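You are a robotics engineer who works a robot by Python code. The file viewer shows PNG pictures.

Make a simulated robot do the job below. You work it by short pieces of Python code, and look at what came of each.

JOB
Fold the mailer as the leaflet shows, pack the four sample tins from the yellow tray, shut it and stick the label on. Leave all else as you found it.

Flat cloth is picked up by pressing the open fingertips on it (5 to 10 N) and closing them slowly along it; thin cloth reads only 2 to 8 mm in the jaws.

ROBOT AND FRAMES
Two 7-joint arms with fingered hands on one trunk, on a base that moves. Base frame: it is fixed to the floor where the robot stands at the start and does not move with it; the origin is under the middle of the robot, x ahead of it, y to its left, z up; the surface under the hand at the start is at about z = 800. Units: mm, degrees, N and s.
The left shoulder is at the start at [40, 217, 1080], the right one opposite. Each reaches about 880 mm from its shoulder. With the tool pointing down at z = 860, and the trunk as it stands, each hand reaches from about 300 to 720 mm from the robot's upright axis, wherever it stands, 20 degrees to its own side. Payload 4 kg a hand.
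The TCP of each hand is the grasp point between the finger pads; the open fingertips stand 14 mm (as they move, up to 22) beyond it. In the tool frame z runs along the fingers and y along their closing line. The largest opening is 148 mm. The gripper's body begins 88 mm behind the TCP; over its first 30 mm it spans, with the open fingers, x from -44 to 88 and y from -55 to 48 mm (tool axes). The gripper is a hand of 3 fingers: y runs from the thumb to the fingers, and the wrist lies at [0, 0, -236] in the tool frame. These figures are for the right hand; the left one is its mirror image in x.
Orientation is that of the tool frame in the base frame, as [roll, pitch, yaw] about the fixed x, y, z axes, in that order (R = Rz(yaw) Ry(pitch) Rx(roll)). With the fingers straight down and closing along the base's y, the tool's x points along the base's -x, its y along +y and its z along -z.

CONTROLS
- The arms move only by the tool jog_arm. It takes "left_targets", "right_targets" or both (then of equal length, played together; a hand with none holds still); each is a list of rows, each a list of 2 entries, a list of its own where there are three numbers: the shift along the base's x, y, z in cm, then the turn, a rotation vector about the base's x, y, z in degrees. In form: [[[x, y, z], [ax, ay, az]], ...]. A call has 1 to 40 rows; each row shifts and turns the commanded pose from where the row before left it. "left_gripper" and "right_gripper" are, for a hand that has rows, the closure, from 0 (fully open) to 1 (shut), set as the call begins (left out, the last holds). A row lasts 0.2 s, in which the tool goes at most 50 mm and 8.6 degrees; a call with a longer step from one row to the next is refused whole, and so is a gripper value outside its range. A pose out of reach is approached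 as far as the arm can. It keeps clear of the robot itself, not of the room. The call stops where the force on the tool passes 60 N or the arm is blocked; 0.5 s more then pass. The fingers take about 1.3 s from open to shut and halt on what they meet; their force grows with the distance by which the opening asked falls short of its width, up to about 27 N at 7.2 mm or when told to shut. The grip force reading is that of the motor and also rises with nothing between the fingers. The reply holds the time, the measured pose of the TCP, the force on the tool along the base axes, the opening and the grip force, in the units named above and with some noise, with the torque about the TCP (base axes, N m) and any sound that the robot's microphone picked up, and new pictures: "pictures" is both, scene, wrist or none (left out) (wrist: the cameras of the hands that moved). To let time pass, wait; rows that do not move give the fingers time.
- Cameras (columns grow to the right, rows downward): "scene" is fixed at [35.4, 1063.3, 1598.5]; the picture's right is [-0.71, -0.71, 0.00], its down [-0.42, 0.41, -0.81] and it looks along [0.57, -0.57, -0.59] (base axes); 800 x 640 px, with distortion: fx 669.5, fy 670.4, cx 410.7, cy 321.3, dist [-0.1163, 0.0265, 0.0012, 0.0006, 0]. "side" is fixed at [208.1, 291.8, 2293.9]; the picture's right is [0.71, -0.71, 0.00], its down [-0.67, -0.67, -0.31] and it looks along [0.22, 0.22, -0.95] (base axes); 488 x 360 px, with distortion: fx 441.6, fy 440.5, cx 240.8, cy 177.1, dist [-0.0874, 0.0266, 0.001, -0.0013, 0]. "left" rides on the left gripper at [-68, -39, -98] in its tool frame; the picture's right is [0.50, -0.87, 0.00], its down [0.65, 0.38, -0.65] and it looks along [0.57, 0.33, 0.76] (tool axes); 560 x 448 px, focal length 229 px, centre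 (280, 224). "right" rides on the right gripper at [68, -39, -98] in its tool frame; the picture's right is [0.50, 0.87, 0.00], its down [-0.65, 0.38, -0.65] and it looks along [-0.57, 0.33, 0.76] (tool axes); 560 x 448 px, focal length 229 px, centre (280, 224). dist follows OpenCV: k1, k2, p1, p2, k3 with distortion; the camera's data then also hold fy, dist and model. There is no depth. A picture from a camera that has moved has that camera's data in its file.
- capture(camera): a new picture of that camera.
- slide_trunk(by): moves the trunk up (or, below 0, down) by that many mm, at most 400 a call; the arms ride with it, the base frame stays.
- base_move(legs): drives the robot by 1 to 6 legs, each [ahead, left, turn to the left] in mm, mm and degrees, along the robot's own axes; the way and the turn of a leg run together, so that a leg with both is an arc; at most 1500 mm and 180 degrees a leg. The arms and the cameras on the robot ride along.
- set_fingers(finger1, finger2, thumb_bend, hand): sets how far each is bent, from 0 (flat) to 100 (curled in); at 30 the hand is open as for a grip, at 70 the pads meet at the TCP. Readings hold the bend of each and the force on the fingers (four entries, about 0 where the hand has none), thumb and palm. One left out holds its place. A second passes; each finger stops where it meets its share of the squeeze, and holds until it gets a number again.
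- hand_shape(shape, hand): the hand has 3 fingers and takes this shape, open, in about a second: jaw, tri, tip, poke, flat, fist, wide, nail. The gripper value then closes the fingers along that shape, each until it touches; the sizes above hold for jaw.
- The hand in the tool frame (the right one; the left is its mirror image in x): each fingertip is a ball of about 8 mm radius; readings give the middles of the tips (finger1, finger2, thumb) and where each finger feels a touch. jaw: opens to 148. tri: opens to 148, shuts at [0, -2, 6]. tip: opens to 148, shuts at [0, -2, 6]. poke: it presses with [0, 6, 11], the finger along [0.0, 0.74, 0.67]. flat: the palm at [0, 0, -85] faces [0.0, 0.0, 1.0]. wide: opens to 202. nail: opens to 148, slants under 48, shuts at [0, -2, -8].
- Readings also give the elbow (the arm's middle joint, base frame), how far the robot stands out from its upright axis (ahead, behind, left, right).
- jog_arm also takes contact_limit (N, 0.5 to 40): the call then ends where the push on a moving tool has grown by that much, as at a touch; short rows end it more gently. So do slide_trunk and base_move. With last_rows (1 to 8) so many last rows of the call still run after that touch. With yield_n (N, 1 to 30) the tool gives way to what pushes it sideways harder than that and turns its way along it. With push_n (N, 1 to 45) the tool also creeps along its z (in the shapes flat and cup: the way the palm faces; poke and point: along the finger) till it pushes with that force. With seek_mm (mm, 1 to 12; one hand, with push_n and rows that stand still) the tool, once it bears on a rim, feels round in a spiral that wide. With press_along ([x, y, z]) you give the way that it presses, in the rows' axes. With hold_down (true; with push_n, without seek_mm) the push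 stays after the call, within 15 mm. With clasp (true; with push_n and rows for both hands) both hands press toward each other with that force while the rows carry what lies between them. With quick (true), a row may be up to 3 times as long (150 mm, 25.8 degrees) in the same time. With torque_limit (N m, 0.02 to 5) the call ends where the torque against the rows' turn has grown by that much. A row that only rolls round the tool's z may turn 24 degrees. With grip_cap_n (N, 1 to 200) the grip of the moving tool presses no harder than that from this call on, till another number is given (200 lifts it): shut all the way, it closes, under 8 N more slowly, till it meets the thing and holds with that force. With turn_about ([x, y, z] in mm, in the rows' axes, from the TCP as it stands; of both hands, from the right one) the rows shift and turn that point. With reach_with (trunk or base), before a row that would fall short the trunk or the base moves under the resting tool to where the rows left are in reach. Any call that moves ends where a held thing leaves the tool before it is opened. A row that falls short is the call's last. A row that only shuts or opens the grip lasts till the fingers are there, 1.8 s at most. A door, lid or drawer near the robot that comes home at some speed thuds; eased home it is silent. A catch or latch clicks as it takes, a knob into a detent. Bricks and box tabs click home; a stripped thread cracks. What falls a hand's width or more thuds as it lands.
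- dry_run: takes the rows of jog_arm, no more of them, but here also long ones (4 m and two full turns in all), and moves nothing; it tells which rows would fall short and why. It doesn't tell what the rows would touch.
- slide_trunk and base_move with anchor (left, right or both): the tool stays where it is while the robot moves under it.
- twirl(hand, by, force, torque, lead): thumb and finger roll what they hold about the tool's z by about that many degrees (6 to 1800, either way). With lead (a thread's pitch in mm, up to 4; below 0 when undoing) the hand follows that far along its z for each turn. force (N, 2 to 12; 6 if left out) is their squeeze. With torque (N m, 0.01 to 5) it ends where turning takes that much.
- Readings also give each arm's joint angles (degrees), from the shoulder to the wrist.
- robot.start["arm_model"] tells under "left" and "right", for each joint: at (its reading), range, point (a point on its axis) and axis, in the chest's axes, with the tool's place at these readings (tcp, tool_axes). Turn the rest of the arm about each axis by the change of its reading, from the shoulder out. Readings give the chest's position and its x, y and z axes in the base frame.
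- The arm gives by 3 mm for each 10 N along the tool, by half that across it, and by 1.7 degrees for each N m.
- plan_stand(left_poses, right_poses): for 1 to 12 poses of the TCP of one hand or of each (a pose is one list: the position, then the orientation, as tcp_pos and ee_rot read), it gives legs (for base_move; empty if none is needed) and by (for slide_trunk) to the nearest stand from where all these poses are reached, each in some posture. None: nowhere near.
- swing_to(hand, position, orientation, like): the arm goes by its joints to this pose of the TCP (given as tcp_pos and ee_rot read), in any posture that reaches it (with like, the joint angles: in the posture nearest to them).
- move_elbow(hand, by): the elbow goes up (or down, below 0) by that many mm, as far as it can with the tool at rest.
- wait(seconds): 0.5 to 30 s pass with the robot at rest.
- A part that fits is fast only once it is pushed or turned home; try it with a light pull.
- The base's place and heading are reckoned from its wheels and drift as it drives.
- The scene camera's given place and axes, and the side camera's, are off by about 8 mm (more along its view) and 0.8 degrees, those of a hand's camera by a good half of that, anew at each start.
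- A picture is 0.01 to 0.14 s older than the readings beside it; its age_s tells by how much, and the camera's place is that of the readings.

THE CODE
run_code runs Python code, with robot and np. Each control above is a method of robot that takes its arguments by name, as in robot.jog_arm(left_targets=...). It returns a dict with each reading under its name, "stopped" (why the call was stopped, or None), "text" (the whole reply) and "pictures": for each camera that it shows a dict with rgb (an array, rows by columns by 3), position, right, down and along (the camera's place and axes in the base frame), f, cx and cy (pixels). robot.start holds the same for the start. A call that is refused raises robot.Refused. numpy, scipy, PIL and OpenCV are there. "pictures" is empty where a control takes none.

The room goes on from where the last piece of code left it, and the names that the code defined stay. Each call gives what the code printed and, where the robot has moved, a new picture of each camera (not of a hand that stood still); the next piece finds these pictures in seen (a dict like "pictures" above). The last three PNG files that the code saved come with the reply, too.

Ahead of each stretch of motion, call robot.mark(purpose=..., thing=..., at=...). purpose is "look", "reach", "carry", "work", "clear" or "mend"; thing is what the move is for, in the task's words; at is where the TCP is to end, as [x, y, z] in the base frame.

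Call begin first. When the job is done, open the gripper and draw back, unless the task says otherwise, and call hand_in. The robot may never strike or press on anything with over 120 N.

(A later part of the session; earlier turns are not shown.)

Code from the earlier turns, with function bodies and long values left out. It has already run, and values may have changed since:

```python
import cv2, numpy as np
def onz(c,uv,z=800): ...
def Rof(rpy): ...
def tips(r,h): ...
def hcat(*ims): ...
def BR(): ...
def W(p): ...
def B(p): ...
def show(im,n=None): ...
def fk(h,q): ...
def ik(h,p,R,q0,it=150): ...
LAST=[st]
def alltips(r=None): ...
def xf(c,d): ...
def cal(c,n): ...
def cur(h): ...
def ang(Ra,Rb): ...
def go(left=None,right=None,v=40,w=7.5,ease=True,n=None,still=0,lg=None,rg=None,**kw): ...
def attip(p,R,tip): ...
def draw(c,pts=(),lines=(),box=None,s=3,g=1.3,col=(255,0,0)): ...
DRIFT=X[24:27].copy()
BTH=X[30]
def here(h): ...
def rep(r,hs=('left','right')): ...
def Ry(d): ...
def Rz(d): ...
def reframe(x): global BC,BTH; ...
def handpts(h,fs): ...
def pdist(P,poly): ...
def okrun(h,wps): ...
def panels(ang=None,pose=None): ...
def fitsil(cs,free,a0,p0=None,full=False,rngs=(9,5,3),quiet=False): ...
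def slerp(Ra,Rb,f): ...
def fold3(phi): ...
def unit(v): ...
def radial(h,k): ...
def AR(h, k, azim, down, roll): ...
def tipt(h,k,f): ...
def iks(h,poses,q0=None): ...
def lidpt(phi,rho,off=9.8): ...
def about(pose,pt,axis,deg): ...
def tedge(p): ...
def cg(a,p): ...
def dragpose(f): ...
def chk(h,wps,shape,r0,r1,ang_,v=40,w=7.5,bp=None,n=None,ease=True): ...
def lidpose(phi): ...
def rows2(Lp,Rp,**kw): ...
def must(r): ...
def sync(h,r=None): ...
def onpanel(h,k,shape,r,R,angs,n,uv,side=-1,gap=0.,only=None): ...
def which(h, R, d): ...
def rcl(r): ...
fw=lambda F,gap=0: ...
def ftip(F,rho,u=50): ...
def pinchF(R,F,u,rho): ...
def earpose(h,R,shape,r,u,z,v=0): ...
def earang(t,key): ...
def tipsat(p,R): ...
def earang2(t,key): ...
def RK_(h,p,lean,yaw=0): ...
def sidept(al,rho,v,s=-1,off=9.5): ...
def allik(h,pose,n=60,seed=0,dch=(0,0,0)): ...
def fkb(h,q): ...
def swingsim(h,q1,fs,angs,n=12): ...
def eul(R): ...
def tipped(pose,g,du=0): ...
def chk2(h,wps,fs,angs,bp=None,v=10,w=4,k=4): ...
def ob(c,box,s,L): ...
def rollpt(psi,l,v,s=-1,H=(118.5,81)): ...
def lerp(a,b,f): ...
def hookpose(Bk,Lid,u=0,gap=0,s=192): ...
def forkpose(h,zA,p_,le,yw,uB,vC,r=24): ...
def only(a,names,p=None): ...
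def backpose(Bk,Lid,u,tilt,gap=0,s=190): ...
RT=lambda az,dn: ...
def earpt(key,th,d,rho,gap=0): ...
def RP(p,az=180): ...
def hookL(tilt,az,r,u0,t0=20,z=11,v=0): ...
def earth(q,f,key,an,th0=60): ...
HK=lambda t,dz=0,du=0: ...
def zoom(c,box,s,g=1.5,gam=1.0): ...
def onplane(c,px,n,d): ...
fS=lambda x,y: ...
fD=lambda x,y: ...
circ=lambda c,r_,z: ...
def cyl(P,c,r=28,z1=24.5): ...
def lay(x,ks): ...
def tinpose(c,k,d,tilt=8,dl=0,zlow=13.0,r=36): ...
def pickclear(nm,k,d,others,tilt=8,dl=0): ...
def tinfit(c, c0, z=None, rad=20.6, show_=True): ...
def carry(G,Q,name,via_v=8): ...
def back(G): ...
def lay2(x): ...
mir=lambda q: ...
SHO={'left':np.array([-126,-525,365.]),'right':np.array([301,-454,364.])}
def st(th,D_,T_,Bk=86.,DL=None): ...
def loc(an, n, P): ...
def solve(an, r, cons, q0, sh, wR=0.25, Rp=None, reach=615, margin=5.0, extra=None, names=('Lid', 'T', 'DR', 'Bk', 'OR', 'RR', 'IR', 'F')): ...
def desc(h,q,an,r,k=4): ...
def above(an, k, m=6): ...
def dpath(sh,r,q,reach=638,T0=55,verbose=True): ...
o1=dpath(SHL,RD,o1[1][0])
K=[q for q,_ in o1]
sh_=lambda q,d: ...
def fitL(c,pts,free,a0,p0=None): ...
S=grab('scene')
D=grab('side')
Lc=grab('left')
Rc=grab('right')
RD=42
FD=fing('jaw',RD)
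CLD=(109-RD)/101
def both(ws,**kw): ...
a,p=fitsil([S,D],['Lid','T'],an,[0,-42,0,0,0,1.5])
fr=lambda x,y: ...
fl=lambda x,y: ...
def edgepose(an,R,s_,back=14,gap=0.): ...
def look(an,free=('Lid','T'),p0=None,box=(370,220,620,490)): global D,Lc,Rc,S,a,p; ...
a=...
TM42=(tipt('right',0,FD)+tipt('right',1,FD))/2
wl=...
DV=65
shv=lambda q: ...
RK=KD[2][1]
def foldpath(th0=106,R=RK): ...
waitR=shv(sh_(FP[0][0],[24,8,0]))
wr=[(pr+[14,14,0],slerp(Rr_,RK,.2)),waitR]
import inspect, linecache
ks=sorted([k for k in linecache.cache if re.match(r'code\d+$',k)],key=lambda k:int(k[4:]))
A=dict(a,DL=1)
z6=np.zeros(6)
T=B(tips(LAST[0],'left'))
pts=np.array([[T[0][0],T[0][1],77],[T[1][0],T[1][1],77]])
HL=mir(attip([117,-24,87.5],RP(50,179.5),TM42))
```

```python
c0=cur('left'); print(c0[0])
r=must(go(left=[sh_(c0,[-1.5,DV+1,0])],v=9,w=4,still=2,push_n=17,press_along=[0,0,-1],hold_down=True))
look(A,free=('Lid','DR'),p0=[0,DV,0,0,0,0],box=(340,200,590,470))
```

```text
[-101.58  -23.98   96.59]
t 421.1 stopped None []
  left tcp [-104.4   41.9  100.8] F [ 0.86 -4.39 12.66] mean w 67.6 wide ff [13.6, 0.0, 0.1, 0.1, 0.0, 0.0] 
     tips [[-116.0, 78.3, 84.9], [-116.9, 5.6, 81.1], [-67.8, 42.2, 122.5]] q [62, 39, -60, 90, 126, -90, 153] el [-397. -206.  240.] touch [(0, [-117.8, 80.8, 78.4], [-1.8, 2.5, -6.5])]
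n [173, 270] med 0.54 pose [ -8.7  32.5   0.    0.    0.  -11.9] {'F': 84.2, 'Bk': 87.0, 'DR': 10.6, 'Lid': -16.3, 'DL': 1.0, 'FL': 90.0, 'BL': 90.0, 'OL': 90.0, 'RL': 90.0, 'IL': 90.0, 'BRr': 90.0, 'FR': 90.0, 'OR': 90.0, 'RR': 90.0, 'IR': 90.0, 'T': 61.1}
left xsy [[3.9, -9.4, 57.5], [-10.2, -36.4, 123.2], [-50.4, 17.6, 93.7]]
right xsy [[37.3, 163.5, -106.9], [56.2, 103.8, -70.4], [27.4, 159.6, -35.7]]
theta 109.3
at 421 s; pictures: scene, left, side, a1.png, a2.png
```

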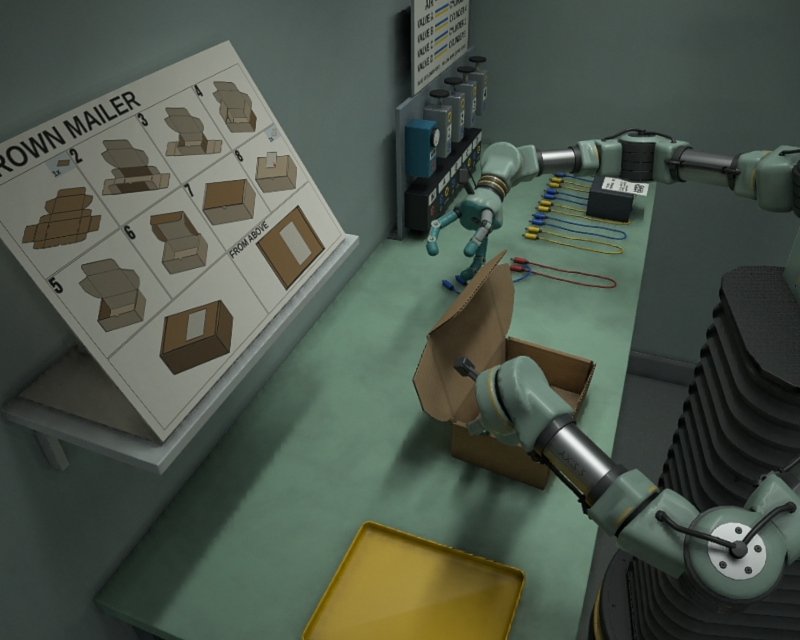

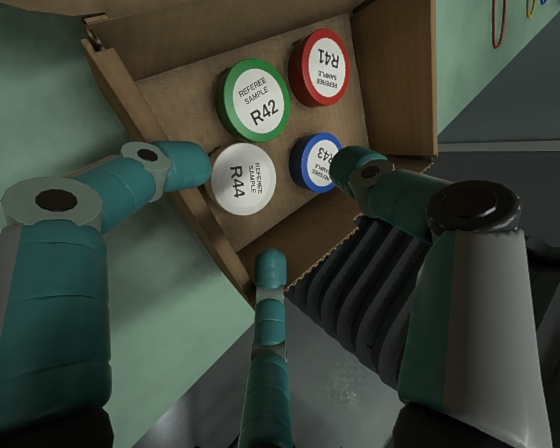

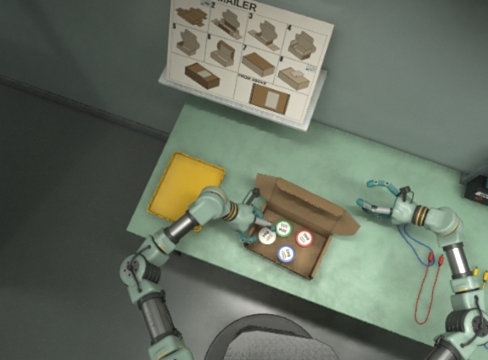

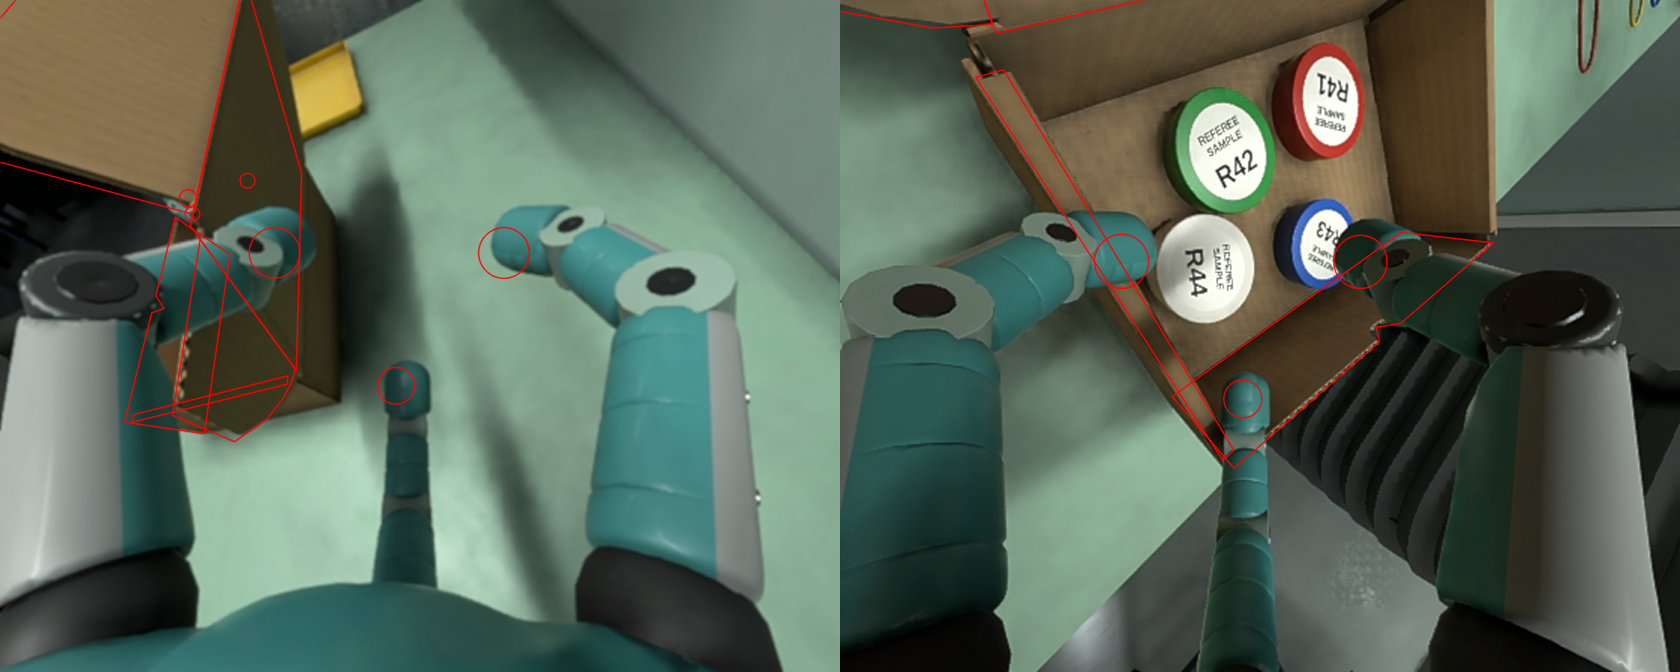

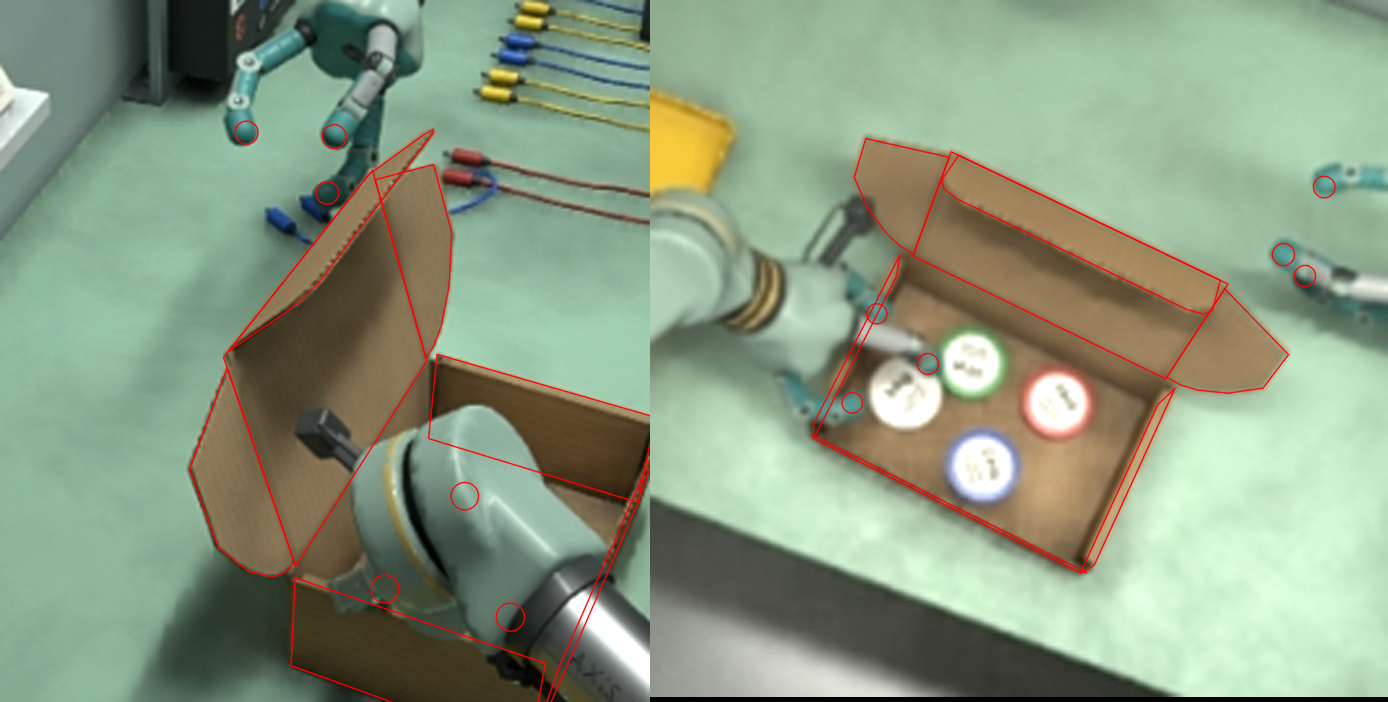

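```python
a,p=fitsil([S,D],['Lid','DR','DL','T'],a,p)
for c,nm in((Lc,'L'),(Rc,'R')):
    try: fitsil([c],['Lid'],a,p)
    except Exception as e: print(nm,e)
reframe([p[0],p[1],p[5]]); A=dict(a); r=LAST[0]
for h in SHO: SHO[h]=fkb(h,r[h+'_joint angles'])[2][1]
print('BTH',BTH,SHO,'edge',[B(onz(D,px,800)).round().tolist() for px in ((200,259),(300,300),(400,339))])
print('tray',[B(onz(D,px,812)).round().tolist() for px in ((225,170),(205,228))])
for h in SHO: print(h,desc(h,cur(h),A,RD,4)); print(B(tips(r,h)).round(1).tolist())
print(r['text'])
```

```text
n [169, 267] med 0.58 pose [ -8.9  32.7   0.    0.    0.  -12. ] {'F': 84.2, 'Bk': 87.0, 'DR': 10.7, 'Lid': -16.1, 'DL': 1.4, 'FL': 90.0, 'BL': 90.0, 'OL': 90.0, 'RL': 90.0, 'IL': 90.0, 'BRr': 90.0, 'FR': 90.0, 'OR': 90.0, 'RR': 90.0, 'IR': 90.0, 'T': 58.7}
n [57] med 0.29 pose [ -9.5  32.3   0.    0.    0.  -11.7] {'F': 84.2, 'Bk': 87.0, 'DR': 10.7, 'Lid': -16.1, 'DL': 1.4, 'FL': 90.0, 'BL': 90.0, 'OL': 90.0, 'RL': 90.0, 'IL': 90.0, 'BRr': 90.0, 'FR': 90.0, 'OR': 90.0, 'RR': 90.0, 'IR': 90.0, 'T': 58.7}
n [32] med 0.24 pose [-11.8  34.3   0.    0.    0.  -11.7] {'F': 84.2, 'Bk': 87.0, 'DR': 10.7, 'Lid': -14.1, 'DL': 1.4, 'FL': 90.0, 'BL': 90.0, 'OL': 90.0, 'RL': 90.0, 'IL': 90.0, 'BRr': 90.0, 'FR': 90.0, 'OR': 90.0, 'RR': 90.0, 'IR': 90.0, 'T': 58.7}
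BTH 18.631958310874545 {'left': array([ -42.29, -504.75,  365.97]), 'right': array([ 368.59, -367.85,  364.72])} edge [[-233.0, -181.0, -2.0], [121.0, -150.0, -2.0], [461.0, -117.0, -2.0]]
tray [[-302.0, 131.0, 10.0], [-266.0, -83.0, 10.0]]
left tcp [-95. -10.  98.] ax [ 0.62  0.16 -0.77] xsy [[4, -13, 56], [-12, -38, 122], [-51, 15, 93]] reach 507 [('f0tip/RL', -5.0), ('f0tip/IL', -4.9), ('f0tip/OL', -2.5), ('f1tip/RL', 2.7)]
[[-114.3, 22.3, 84.9], [-99.9, -49.0, 81.1], [-59.6, -3.0, 122.5]]
right tcp [155. 198. 188.] ax [-0.92  0.   -0.39] xsy [[35, 164, -110], [54, 104, -74], [26, 160, -38]] reach 572 [('f2tip/Lid', 38.6), ('f2tip/DR', 39.9), ('f2tip/T', 42.1), ('f2d/DR', 42.8)]
[[147.9, 236.1, 194.4], [167.0, 181.7, 149.9], [138.1, 167.3, 214.4]]
clock: 421.1
left_tcp_pos: [428.4, 458.3, 902.8]
left_ee_rot: [-140.2, 1.2, -148.7]
left_force: [-3.2, -2.3, 13.0]
left_mean force: [-3.34, -2.98, 12.66]
left_still pressing with: 17
left_wrist_torque: [0.36, -0.29, 0.01]
left_grip_width: 67.6
left_finger_force: 0.1
left_shape: wide
left_bend: [52.0, 51.0, 52.0]
left_finger forces: [13.6, 0.0, 0.1, 0.1, 0.0, 0.0]
left_fingertips: [[-36.2, 19.3, 5.6], [36.6, 22.0, 6.3], [-0.3, -42.0, 6.7]]
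left_touch: [[-38.6, 24.8, 9.5], -, -]
left_joint angles: [62.2, 38.9, -59.5, 89.9, 125.9, -90.4, 152.6]
left_elbow: [66.1, 584.1, 1041.9]
right_tcp_pos: [704.3, 286.0, 990.6]
right_ee_rot: [-120.0, -38.1, 38.1]
right_force: [0.3, -0.2, -0.4]
right_mean force: [0.01, 0.17, -0.33]
right_wrist_torque: [-0.01, 0.0, 0.01]
right_grip_width: 67.6
right_finger_force: 0.1
right_shape: jaw
right_bend: [52.0, 51.0, 52.0]
right_finger forces: [0.1, 0.0, 0.0, 0.0, 0.1, 0.1]
right_fingertips: [[35.9, 20.8, 5.4], [-37.0, 20.3, 5.2], [-0.3, -41.8, 6.4]]
right_joint angles: [72.2, 47.4, -72.4, 68.7, -58.6, 64.7, -133.0]
right_elbow: [596.5, -135.8, 1091.4]
left joints allow a turn about the tool's z of: [360.0, -60.0]
trunk travel left (down, up): [-338.0, 168.0]
robot x, y, heading: [73.2, 50.7, 37.2]
stands out: [703.0, 276.0, 505.0, 538.0]
chest position: [78.1, 58.0, 1166.5]
chest axes: [[0.798, 0.6026, -0.0026], [-0.6026, 0.798, 0.0008], [0.0026, 0.001, 1.0]]
at 421 s; pictures: none, as the robot has not moved
```

```python
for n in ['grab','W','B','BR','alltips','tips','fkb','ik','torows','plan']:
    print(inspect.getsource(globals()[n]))
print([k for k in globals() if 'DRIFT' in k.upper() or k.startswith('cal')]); print(DRIFT)
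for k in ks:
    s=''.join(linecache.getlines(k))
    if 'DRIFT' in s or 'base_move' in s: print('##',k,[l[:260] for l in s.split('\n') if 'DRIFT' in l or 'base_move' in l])
print(B(np.array([73.2,50.7,0])))
```

```text
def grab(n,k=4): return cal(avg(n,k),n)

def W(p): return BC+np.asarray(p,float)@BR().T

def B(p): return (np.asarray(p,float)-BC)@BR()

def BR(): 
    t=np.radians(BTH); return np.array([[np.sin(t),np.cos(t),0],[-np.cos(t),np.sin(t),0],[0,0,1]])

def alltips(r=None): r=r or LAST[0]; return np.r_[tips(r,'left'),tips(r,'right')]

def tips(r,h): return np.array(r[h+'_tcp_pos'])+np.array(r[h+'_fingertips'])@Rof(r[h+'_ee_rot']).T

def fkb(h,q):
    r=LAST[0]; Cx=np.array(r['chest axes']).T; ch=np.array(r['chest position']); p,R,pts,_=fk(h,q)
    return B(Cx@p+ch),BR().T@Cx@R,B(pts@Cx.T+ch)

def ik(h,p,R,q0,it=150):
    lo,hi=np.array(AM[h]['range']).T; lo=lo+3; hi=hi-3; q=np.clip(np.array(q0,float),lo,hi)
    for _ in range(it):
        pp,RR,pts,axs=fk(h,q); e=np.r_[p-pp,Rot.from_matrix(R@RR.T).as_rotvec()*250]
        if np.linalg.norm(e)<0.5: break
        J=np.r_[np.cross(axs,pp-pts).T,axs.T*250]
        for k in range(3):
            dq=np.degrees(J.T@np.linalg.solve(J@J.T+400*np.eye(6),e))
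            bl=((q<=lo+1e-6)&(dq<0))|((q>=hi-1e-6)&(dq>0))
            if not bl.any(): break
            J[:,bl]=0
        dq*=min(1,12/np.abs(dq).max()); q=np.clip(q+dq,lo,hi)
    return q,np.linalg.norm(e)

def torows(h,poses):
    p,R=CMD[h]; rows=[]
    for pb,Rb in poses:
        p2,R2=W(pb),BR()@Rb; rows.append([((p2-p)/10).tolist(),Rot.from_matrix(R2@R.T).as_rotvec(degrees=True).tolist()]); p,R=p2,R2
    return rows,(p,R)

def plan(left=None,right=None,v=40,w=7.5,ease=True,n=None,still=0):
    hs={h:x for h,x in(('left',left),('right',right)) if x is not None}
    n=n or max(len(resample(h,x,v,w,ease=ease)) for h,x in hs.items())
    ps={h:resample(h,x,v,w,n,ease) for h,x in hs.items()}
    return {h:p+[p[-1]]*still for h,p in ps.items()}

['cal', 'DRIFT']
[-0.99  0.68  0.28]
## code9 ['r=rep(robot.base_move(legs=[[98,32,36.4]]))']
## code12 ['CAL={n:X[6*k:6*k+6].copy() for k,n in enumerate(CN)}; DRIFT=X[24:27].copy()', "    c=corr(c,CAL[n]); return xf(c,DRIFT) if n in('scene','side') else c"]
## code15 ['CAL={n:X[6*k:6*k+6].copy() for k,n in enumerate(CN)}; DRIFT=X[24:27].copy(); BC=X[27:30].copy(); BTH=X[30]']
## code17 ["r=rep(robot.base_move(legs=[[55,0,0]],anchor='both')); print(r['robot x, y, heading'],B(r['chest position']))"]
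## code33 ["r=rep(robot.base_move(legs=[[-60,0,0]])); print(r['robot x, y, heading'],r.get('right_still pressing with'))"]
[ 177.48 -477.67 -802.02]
at 421 s; pictures: none, as the robot has not moved
```

```python
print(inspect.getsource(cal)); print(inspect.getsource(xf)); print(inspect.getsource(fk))
def iks2(h,poses,ax,hd=0,dz=0,q0=None):
    # arm angles with the robot's axis at ax (box frame), heading hd (deg, + = left of box v)
    r=LAST[0]; Cx=BR().T@np.array(r['chest axes']).T; ch=B(r['chest position']); x,y,t=r['robot x, y, heading']; a0=B(np.array([x,y,0]))
    Rd=Rz(hd-(t-BTH)); Cx=Rd@Cx; ch=np.r_[(np.r_[ax,0]+Rd@np.r_[(ch-a0)[:2],0])[:2],ch[2]+dz]
    q=np.array(q0 if q0 is not None else r[h+'_joint angles'],float); out=[]
    for p_,R in poses:
        q,e=ik(h,Cx.T@(p_-ch),Cx.T@R,q); pts=fk(h,q)[2]@Cx.T+ch; out.append((q.round().astype(int).tolist(),round(float(e)),pts[3].round().astype(int).tolist()))
    return out,pts[1]
print(iks2('left',[cur('left')],[177.5,-477.7],18.6))
print(iks2('right',[cur('right')],[20,-480],0))
print(type(K),len(K), type(o1),len(o1))
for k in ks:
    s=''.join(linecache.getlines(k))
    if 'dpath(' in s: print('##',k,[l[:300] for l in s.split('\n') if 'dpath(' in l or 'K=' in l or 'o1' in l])
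```

```text
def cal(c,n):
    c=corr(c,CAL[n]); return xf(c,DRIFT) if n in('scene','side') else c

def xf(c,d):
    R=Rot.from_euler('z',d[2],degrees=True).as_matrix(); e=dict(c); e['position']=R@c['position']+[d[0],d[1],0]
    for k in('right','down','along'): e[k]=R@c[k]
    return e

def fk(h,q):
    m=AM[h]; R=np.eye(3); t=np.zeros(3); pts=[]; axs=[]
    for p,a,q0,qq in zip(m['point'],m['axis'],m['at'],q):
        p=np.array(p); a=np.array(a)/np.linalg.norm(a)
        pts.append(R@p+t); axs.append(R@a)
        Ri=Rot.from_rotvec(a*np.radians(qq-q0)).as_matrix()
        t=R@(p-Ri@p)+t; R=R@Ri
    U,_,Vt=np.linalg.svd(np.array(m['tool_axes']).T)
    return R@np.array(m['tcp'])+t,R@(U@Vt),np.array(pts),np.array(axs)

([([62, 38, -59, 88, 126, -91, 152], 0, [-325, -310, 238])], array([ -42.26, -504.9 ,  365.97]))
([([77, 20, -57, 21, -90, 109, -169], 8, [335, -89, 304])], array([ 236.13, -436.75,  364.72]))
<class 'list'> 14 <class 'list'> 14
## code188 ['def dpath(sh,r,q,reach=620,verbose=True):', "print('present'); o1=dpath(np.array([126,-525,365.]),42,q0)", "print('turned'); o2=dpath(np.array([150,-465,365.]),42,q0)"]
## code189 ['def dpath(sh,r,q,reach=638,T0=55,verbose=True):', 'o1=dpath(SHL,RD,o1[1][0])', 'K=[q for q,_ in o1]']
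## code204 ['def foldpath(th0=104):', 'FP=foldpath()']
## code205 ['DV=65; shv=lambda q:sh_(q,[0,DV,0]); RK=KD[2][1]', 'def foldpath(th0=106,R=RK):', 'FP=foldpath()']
at 421 s; pictures: none, as the robot has not moved
```

```python
AX=[15,-465]
o2=dpath(np.array([202,-425,365.]),RD,o1[1][0],reach=620,T0=59)
K2=[q for q,_ in o2]
HL=mir(attip([117,-24,87.5],RP(50,179.5),TM42)); HLR=attip([116,-30,87.5],RP(56,172),TM42)
FP=foldpath(108)
seqL=[cur('left'),HL,sh_(HL,[-40,10,40]),mir(sh_(FP[0][0],[34,-20,0]))]+[mir(q) for q,_ in FP]+[mir(q) for q in K2[3:]]
seqR=[cur('right')]+[q for q,_ in FP]+[FP[3][0],(HLR[0]+[70,40,55],slerp(RK,HLR[1],.4)),HLR]+K2[2:]
for h,s in(('left',seqL),('right',seqR)):
    o,shd=iks2(h,s,AX,0); print(h,shd)
    for x in o: print('  ',x)
```

```text
115 0 59 tcp [157. 137. 181.] ax [-0.94 -0.01 -0.33] xsy [[37, 143, -39], [54, 78, -11], [31, 131, 32]] reach 518 [('f1tip/DR', 0.6), ('f1d/DR', 1.4), ('f1m/DR', 4.8), ('f2tip/DR', 22.7)] | 601
100 15 59 tcp [156. 104. 192.] ax [-0.92  0.12 -0.38] xsy [[41, 132, -43], [53, 78, 4], [24, 140, 27]] reach 451 [('f1tip/DR', 0.1), ('f1d/DR', 0.7), ('f1m/DR', 3.7), ('f2tip/DR', 12.6)] | 535
92 32 59 tcp [150.  77. 193.] ax [-0.92  0.12 -0.38] xsy [[36, 125, -36], [48, 78, 18], [19, 143, 32]] reach 425 [('f1tip/DR', 0.1), ('f1d/DR', 4.4), ('f1m/DR', 7.2), ('f2tip/DR', 12.5)] | 508
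89 55 59 tcp [138.  58. 198.] ax [-0.92  0.12 -0.38] xsy [[24, 128, -23], [36, 84, 34], [7, 149, 44]] reach 405 [('f1tip/DR', 0.1), ('f1d/DR', 9.5), ('f1m/DR', 13.3), ('f2tip/T', 14.1)] | 485
87 76 59 tcp [133.  58. 217.] ax [-0.97  0.12 -0.23] xsy [[23, 132, -27], [21, 111, 42], [6, 179, 25]] reach 408 [('f1tip/DR', 0.1), ('f2tip/T', 9.5), ('f1d/DR', 11.8), ('f1m/DR', 16.6)] | 490
84 94 65 tcp [104.  38. 211.] ax [-0.9  -0.25 -0.36] xsy [[-20, 123, -10], [6, 112, 56], [-23, 176, 39]] reach 474 [('f2tip/T', 0.0), ('f1tip/DR', 0.1), ('f0tip/Lid', 0.3), ('f0d/Lid', 9.9)] | 539
70 94 75 tcp [104.   5. 193.] ax [-0.9  -0.08 -0.43] xsy [[-19, 126, -10], [6, 104, 54], [-23, 170, 48]] reach 402 [('f2tip/T', 0.0), ('f1tip/DR', 0.1), ('f0tip/Lid', 0.3), ('f0d/Lid', 9.2)] | 469
55 94 92 tcp [104. -18. 160.] ax [-0.9   0.14 -0.42] xsy [[-18, 123, -10], [7, 89, 49], [-23, 155, 55]] reach 338 [('f2tip/T', 0.1), ('f1tip/DR', 0.1), ('f0tip/Lid', 0.2), ('f0d/Lid', 7.9)] | 405
43 89 94 tcp [109. -31. 142.] ax [-0.66  0.26 -0.7 ] xsy [[-19, 117, -10], [25, 100, 45], [-24, 153, 53]] reach 300 [('f2tip/T', 0.0), ('f0tip/Lid', 0.1), ('f0d/Lid', 10.2), ('f0tip/DR', 11.5)] | 343
32 89 94 tcp [109. -41. 119.] ax [-0.66  0.39 -0.64] xsy [[-19, 117, -10], [25, 100, 45], [-24, 153, 53]] reach 273 [('f0tip/Lid', 0.0), ('f2tip/T', 0.0), ('f0d/Lid', 10.2), ('f0tip/DR', 11.6)] | 312
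22 89 94 tcp [109. -45.  99.] ax [-0.66  0.45 -0.6 ] xsy [[-19, 112, -10], [25, 100, 46], [-24, 153, 50]] reach 271 [('f0tip/Lid', 0.1), ('f2tip/T', 0.1), ('f2tip/F', 4.6), ('f1tip/OR', 5.9)] | 307
16 89 86 tcp [108. -58.  93.] ax [-0.64  0.34 -0.69] xsy [[-22, 117, -10], [25, 120, 45], [-24, 172, 37]] reach 277 [('f0tip/Lid', 0.1), ('f2tip/F', 5.9), ('f1tip/OR', 6.0), ('f1tip/FR', 8.5)] | 312
8 89 83 tcp [108. -63.  79.] ax [-0.64  0.31 -0.71] xsy [[-22, 117, -10], [25, 129, 43], [-24, 180, 27]] reach 283 [('f0tip/Lid', 0.0), ('f2tip/F', 5.9), ('f1tip/OR', 6.0), ('f1tip/FR', 8.5)] | 318
-1 89 83 tcp [108. -64.  60.] ax [-0.64  0.31 -0.71] xsy [[-22, 115, -10], [25, 135, 41], [-24, 182, 16]] reach 291 [('f0tip/Lid', 0.0), ('f1tip/OR', 6.0), ('f2tip/F', 8.0), ('f1tip/FR', 8.5)] | 325
left [-201.95 -420.7   366.  ]
   ([103, 49, -126, 119, 103, -28, 169], 0, [-460, -164, 407])
   ([99, 51, -118, 114, 127, -41, 143], 0, [-470, -172, 392])
   ([103, 57, -116, 111, 138, -52, 139], 0, [-491, -199, 405])
   ([70, 57, -74, 82, 161, -66, 79], 0, [-492, -207, 298])
   ([71, 52, -75, 80, 158, -63, 80], 0, [-471, -182, 296])
   ([71, 55, -76, 86, 157, -59, 81], 0, [-482, -195, 298])
   ([71, 56, -76, 91, 155, -56, 82], 0, [-490, -203, 300])
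   ([71, 58, -77, 97, 150, -50, 84], 0, [-497, -213, 303])
   ([72, 60, -80, 103, 143, -40, 89], 0, [-502, -219, 309])
   ([75, 60, -84, 108, 134, -31, 96], 0, [-504, -220, 318])
   ([81, 60, -92, 112, 121, -22, 107], 0, [-502, -213, 333])
   ([70, 58, -75, 96, 156, -58, 82], 0, [-496, -212, 300])
   ([60, 56, -63, 94, 161, -60, 99], 0, [-491, -219, 267])
   ([60, 40, -48, 80, 161, -102, 125], 0, [-419, -155, 237])
   ([48, 45, -38, 100, 143, -88, 109], 0, [-449, -204, 204])
   ([30, 47, -25, 115, 123, -75, 89], 0, [-460, -267, 155])
   ([40, 51, -37, 129, 103, -84, 112], 0, [-473, -243, 195])
   ([28, 51, -32, 136, 87, -77, 105], 0, [-474, -284, 163])
   ([20, 49, -29, 137, 78, -72, 99], 0, [-470, -312, 141])
   ([27, 50, -34, 136, 87, -79, 106], 0, [-473, -287, 158])
   ([26, 50, -35, 135, 87, -79, 106], 0, [-472, -291, 155])
   ([23, 50, -35, 133, 85, -77, 102], 0, [-469, -300, 146])
right [ 231.13 -421.75  364.72]
   ([80, 24, -80, 27, -65, 103, -169], 0, [353, -80, 312])
   ([70, 49, -73, 83, -59, 60, -128], 0, [490, -175, 286])
   ([70, 52, -73, 88, -60, 57, -124], 0, [501, -186, 287])
   ([70, 53, -74, 93, -60, 54, -121], 0, [508, -194, 289])
   ([70, 55, -75, 99, -62, 48, -114], 0, [515, -202, 291])
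   ([71, 56, -77, 105, -66, 39, -102], 0, [519, -206, 297])
   ([74, 57, -82, 110, -73, 30, -88], 0, [521, -205, 307])
   ([79, 56, -90, 113, -85, 22, -69], 0, [517, -197, 322])
   ([71, 55, -76, 99, -61, 47, -114], 0, [515, -201, 294])
   ([79, 64, -89, 113, -75, 46, -84], 0, [546, -237, 330])
   ([89, 48, -102, 120, -104, 54, -27], 0, [484, -157, 353])
   ([71, 53, -76, 91, -56, 58, -128], 0, [507, -192, 293])
   ([71, 55, -76, 98, -57, 54, -123], 0, [514, -200, 295])
   ([67, 55, -73, 96, -45, 52, -112], 0, [514, -204, 281])
   ([78, 43, -81, 81, -55, 82, -122], 0, [460, -141, 307])
   ([73, 52, -78, 101, -60, 61, -126], 0, [502, -184, 298])
   ([65, 59, -78, 117, -70, 38, -131], 0, [531, -228, 280])
   ([83, 57, -94, 130, -117, 47, -89], 0, [522, -200, 335])
   ([75, 59, -94, 136, -143, 45, -77], 0, [529, -217, 306])
   ([68, 59, -93, 138, -157, 44, -74], 0, [530, -227, 282])
   ([74, 58, -97, 137, -144, 47, -78], 0, [524, -211, 301])
   ([73, 57, -98, 135, -142, 46, -79], 0, [522, -210, 297])
   ([71, 57, -98, 134, -144, 44, -78], 0, [521, -211, 286])
at 421 s; pictures: none, as the robot has not moved
```

```python
sync('left'); sync('right')
c0=cur('left'); print(c0[0])
wl=[(c0[0]+[0,0,15],c0[1]),sh_(HL,[0,-2,14])]
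wr=[sh_(FP[0][0],[12,14,0])]
print(desc('left',wl[1],A,RD,3)); print(desc('right',wr[0],A,RD,3))
chk2('left',wl,[FD]*3,A,v=4,w=2,k=5); chk2('right',wr,[FD]*3,A,k=3)
P_,Rr_,Nm_=handpts('left',[FD]*3); cam=HL[0]+HL[1]@P_[-1]; print('cam to DL',pdist(cam[None],panels(A)['DL'])-17, pdist(cam[None],panels(st(99,50,60,87,DL=1))['DL'])-17)
print(okrun('left',wl),okrun('right',wr))
AX=[35,-470]
for h,q in(('left',wl[1]),('right',wr[0])): print(iks2(h,[q],[106,-474],9.3)[0],iks2(h,[q],AX,0)[0])
```

```text
[-94.53 -10.07  97.69]
tcp [-105.  -26.  120.] ax [ 0.64  0.01 -0.77] xsy [[7, 2, 74], [6, -21, 143], [-42, 29, 121]] reach 527 [('f0tip/RL', 16.1), ('f1tip/RL', 16.1), ('f0tip/OL', 16.3)]
tcp [171. 137. 187.] ax [-0.9   0.19 -0.39] xsy [[60, 144, -55], [68, 83, -16], [37, 141, 14]] reach 468 [('f2tip/DR', 6.3), ('f1tip/DR', 18.5), ('f2d/DR', 18.5)]
left 10 tightest [(-1.0, 0, 'f0tip/RL'), (2.9, 1, 'f0tip/RL'), (6.9, 2, 'f0tip/RL'), (10.2, 3, 'f0tip/RL'), (11.2, 4, 'f0tip/RL')]
right 7 tightest [(6.3, 6, 'f2tip/DR'), (6.4, 5, 'f2tip/DR'), (9.2, 4, 'f2tip/DR')]
cam to DL [55.82] [33.47]
OK OK
[([61, 46, -59, 100, 131, -92, 155], 0, [-398, -263, 251])] [([57, 53, -58, 113, 122, -82, 165], 0, [-458, -214, 252])]
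[([70, 54, -74, 90, -61, 47, -116], 0, [553, -130, 289])] [([72, 46, -74, 77, -60, 62, -129], 0, [495, -164, 286])]
at 421 s; pictures: scene, side
```

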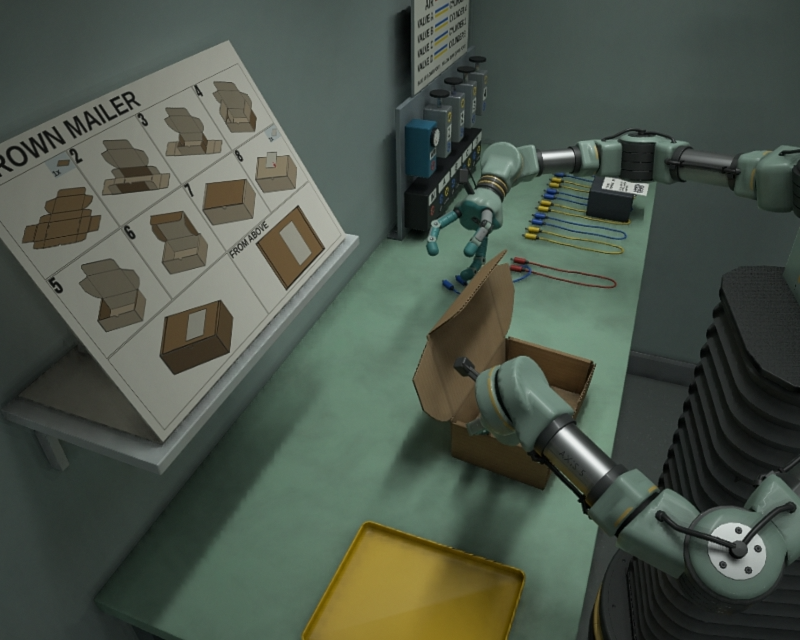

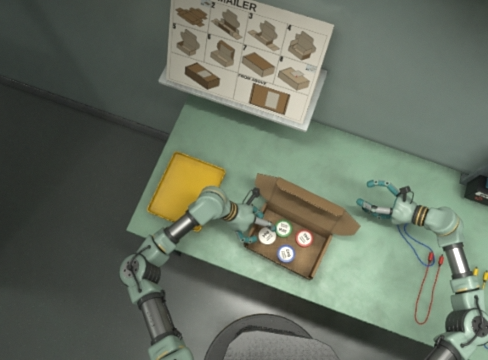

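```python
wr=[sh_(FP[0][0],[16,22,8])]; print(desc('right',wr[0],A,RD,3))
robot.mark(purpose='mend',thing='mailer (left fingertip slipped off the wall; take the hold anew and square up to the box)',at=W(wl[1][0]).round().tolist())
r=must(go(left=wl,right=wr,lg=CLD,rg=rcl(RD),v=14,w=4))
x,y,t=r['robot x, y, heading']; d=np.array(AX)-B(np.array([x,y,0]))[:2]; hm=np.radians((t-BTH)/2)
leg=[float(d@[-np.sin(hm),np.cos(hm)]),float(d@[-np.cos(hm),-np.sin(hm)]),float(BTH-t)]; print(leg)
robot.mark(purpose='reach',thing='mailer dust flaps (stand square to the box)',at=W(wl[1][0]).round().tolist())
r=rep(robot.base_move(legs=[leg],anchor='both')); print(r['robot x, y, heading'],B(np.r_[r['robot x, y, heading'][:2],0]))
look(A,free=('Lid',),box=(340,200,590,470))
```

```text
tcp [175. 145. 195.] ax [-0.9   0.19 -0.39] xsy [[64, 154, -60], [72, 93, -21], [41, 151, 9]] reach 475 [('f2tip/DR', 15.4), ('f1tip/DR', 24.2), ('f2d/DR', 26.5)]
t 423.7 stopped None []
  left tcp [-106.4  -25.9  112.9] F [-0.06 -0.19 -0.2 ]  w 68.1 wide ff [0.1, 0.1, 0.1, 0.1, 0.0, 0.1] 
     tips [[-119.8, 10.6, 94.1], [-118.8, -63.0, 94.6], [-69.9, -24.8, 134.8]] q [67, 38, -62, 83, 140, -103, 145] el [-326. -295.  258.] touch None
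  right tcp [174.2 147.3 194.4] F [0.35 0.09 0.1 ]  w 67.6 jaw ff [0.0, 0.0, 0.0, 0.0, 0.0, 0.1] 
     tips [[174.2, 188.7, 200.5], [182.0, 131.9, 155.6], [150.8, 123.1, 220.0]] q [70, 61, -75, 98, -64, 37, -103] el [596. -90. 304.] touch None
[30.55728548752746, 139.37495797112052, -18.568041689125458]
t 427.4 stopped None []
  left tcp [-103.7  -26.4  112.2] F [-0.19 -0.25  0.4 ]  w 68.1 wide ff [0.1, 0.1, 0.0, 0.0, 0.0, 0.0] 
     tips [[-116.4, 10.2, 92.8], [-116.5, -63.4, 94.0], [-67.2, -25.7, 134.1]] q [58, 53, -59, 114, 122, -82, 166] el [-463. -214.  250.] touch None
  right tcp [179.9 145.4 195. ] F [ 0.09 -0.03 -0.6 ]  w 67.6 jaw ff [0.0, 0.0, 0.0, 0.0, 0.1, 0.0] 
     tips [[180.3, 186.8, 200.8], [187.7, 129.6, 156.3], [156.2, 121.6, 220.7]] q [73, 46, -72, 76, -61, 64, -130] el [ 494. -167.  289.] touch None
[39.3, 193.7, 18.1] [  31.14 -464.11 -802.02]
n [166, 261] med 0.54 pose [-18.2   2.5   0.    0.    0.   -0.9] {'F': 84.2, 'Bk': 87.0, 'DR': 10.7, 'Lid': -16.4, 'DL': 1.4, 'FL': 90.0, 'BL': 90.0, 'OL': 90.0, 'RL': 90.0, 'IL': 90.0, 'BRr': 90.0, 'FR': 90.0, 'OR': 90.0, 'RR': 90.0, 'IR': 90.0, 'T': 58.7}
left xsy [[-12.2, -7.6, 75.6], [-13.3, -30.8, 145.0], [-61.7, 19.6, 122.2]]
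right xsy [[84.5, 153.8, -59.1], [92.8, 93.1, -20.2], [61.6, 150.7, 9.1]]
theta 109.4
at 427 s; pictures: scene, right, left, side, a1.png, a2.png
```

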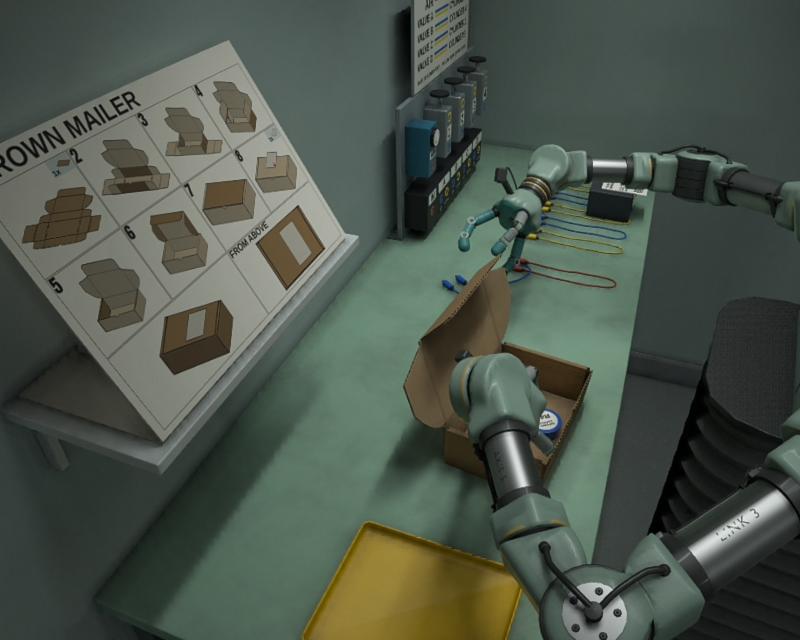

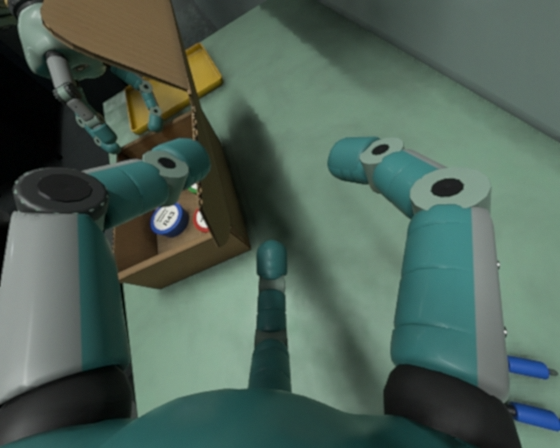

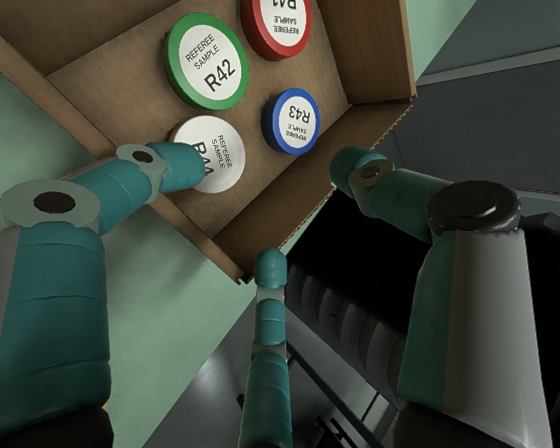

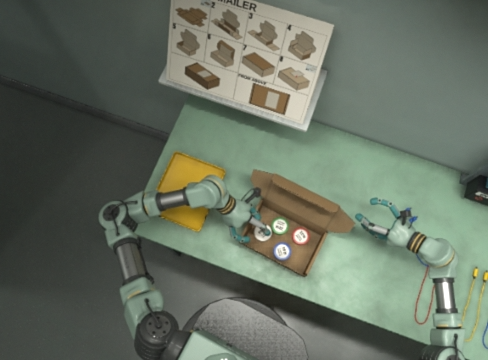

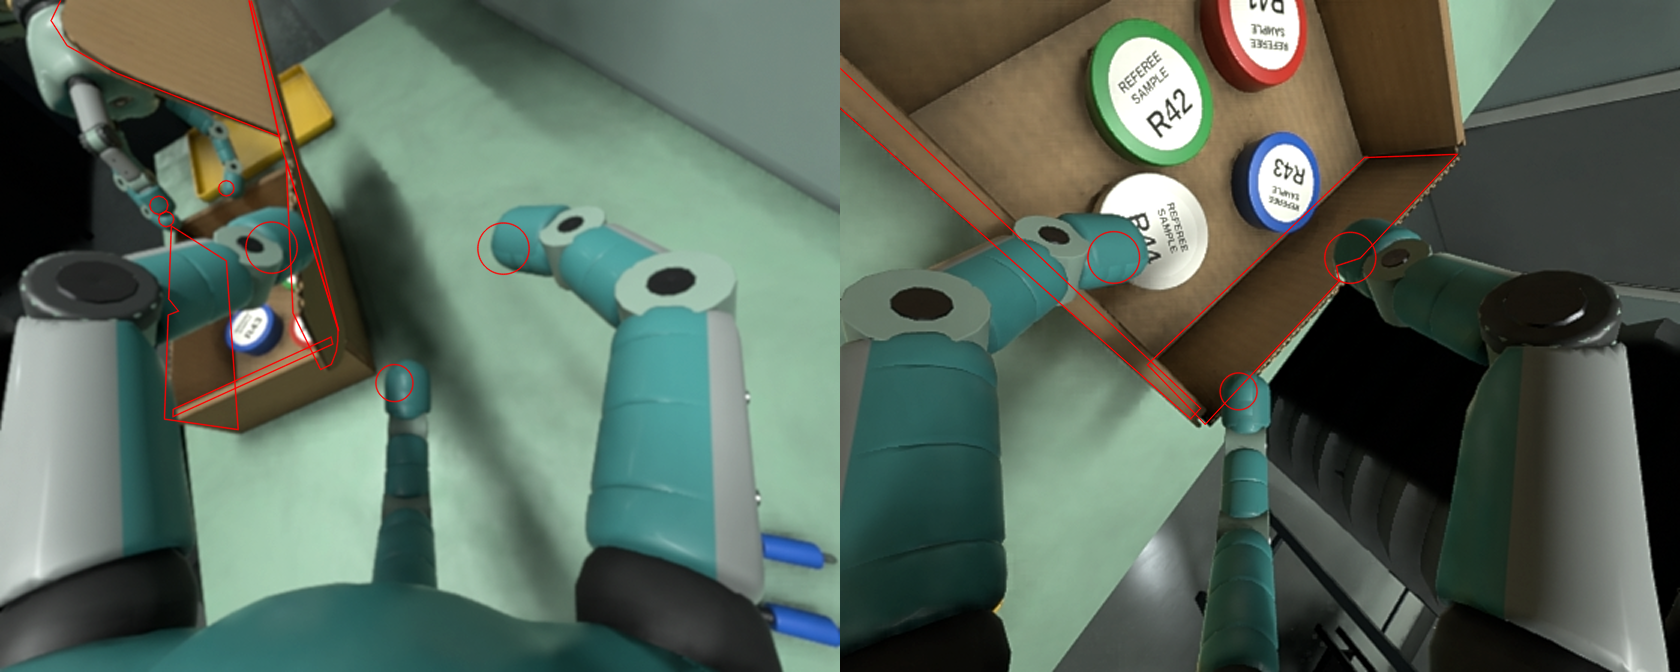

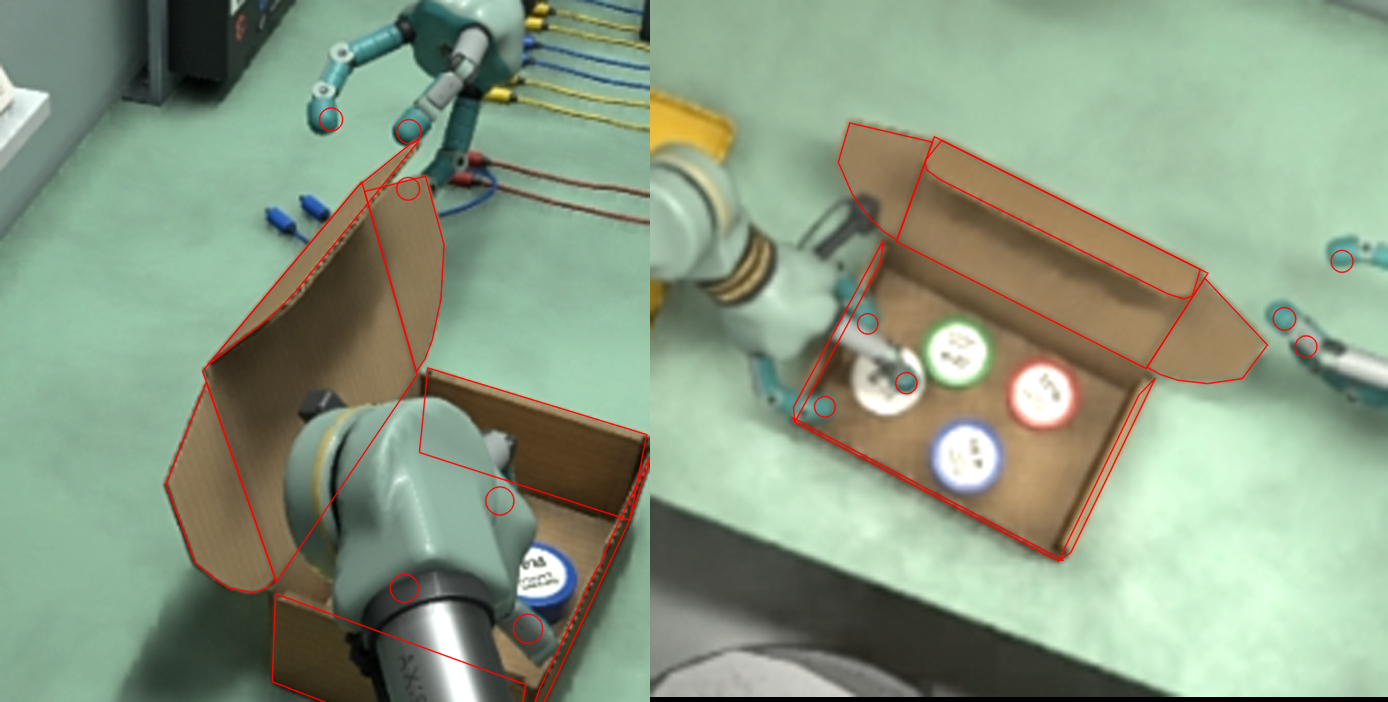

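```python
sync('left'); sync('right')
a,p=fitsil([S,D],['Lid','DR','DL','T'],a,p)
aL,pL=fitsil([Lc],['F'],a,p); aR,pR=fitsil([Rc],['Lid'],a,p); aB,pB=fitsil([Lc,Rc],['Lid','T','F'],a,p)
show(hcat(draw(Rc,alltips(),only(aB,['Lid','T','DR','RR','F','OR'],pB),None,1.5,1.3),draw(Lc,alltips(),only(aB,['Lid','T','DL','RL','F','OR'],pB),None,1.5,1.3)),'a1.png')
```

```text
n [174, 264] med 0.49 pose [-17.8   2.3   0.    0.    0.   -0.8] {'F': 84.2, 'Bk': 87.0, 'DR': 11.1, 'Lid': -16.4, 'DL': 0.4, 'FL': 90.0, 'BL': 90.0, 'OL': 90.0, 'RL': 90.0, 'IL': 90.0, 'BRr': 90.0, 'FR': 90.0, 'OR': 90.0, 'RR': 90.0, 'IR': 90.0, 'T': 50.0}
n [22] med 0.2 pose [-18.5   2.2   0.    0.    0.   -1.4] {'F': 81.4, 'Bk': 87.0, 'DR': 11.1, 'Lid': -16.4, 'DL': 0.4, 'FL': 90.0, 'BL': 90.0, 'OL': 90.0, 'RL': 90.0, 'IL': 90.0, 'BRr': 90.0, 'FR': 90.0, 'OR': 90.0, 'RR': 90.0, 'IR': 90.0, 'T': 50.0}
n [82] med 0.29 pose [-16.3   4.5   0.    0.    0.   -0.7] {'F': 84.2, 'Bk': 87.0, 'DR': 11.1, 'Lid': -17.3, 'DL': 0.4, 'FL': 90.0, 'BL': 90.0, 'OL': 90.0, 'RL': 90.0, 'IL': 90.0, 'BRr': 90.0, 'FR': 90.0, 'OR': 90.0, 'RR': 90.0, 'IR': 90.0, 'T': 50.0}
n [27, 74] med 0.23 pose [-16.4   4.4   0.    0.    0.   -1.2] {'F': 79.5, 'Bk': 87.0, 'DR': 11.1, 'Lid': -16.8, 'DL': 0.4, 'FL': 90.0, 'BL': 90.0, 'OL': 90.0, 'RL': 90.0, 'IL': 90.0, 'BRr': 90.0, 'FR': 90.0, 'OR': 90.0, 'RR': 90.0, 'IR': 90.0, 'T': 62.2}
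at 427 s; pictures: a1.png
```

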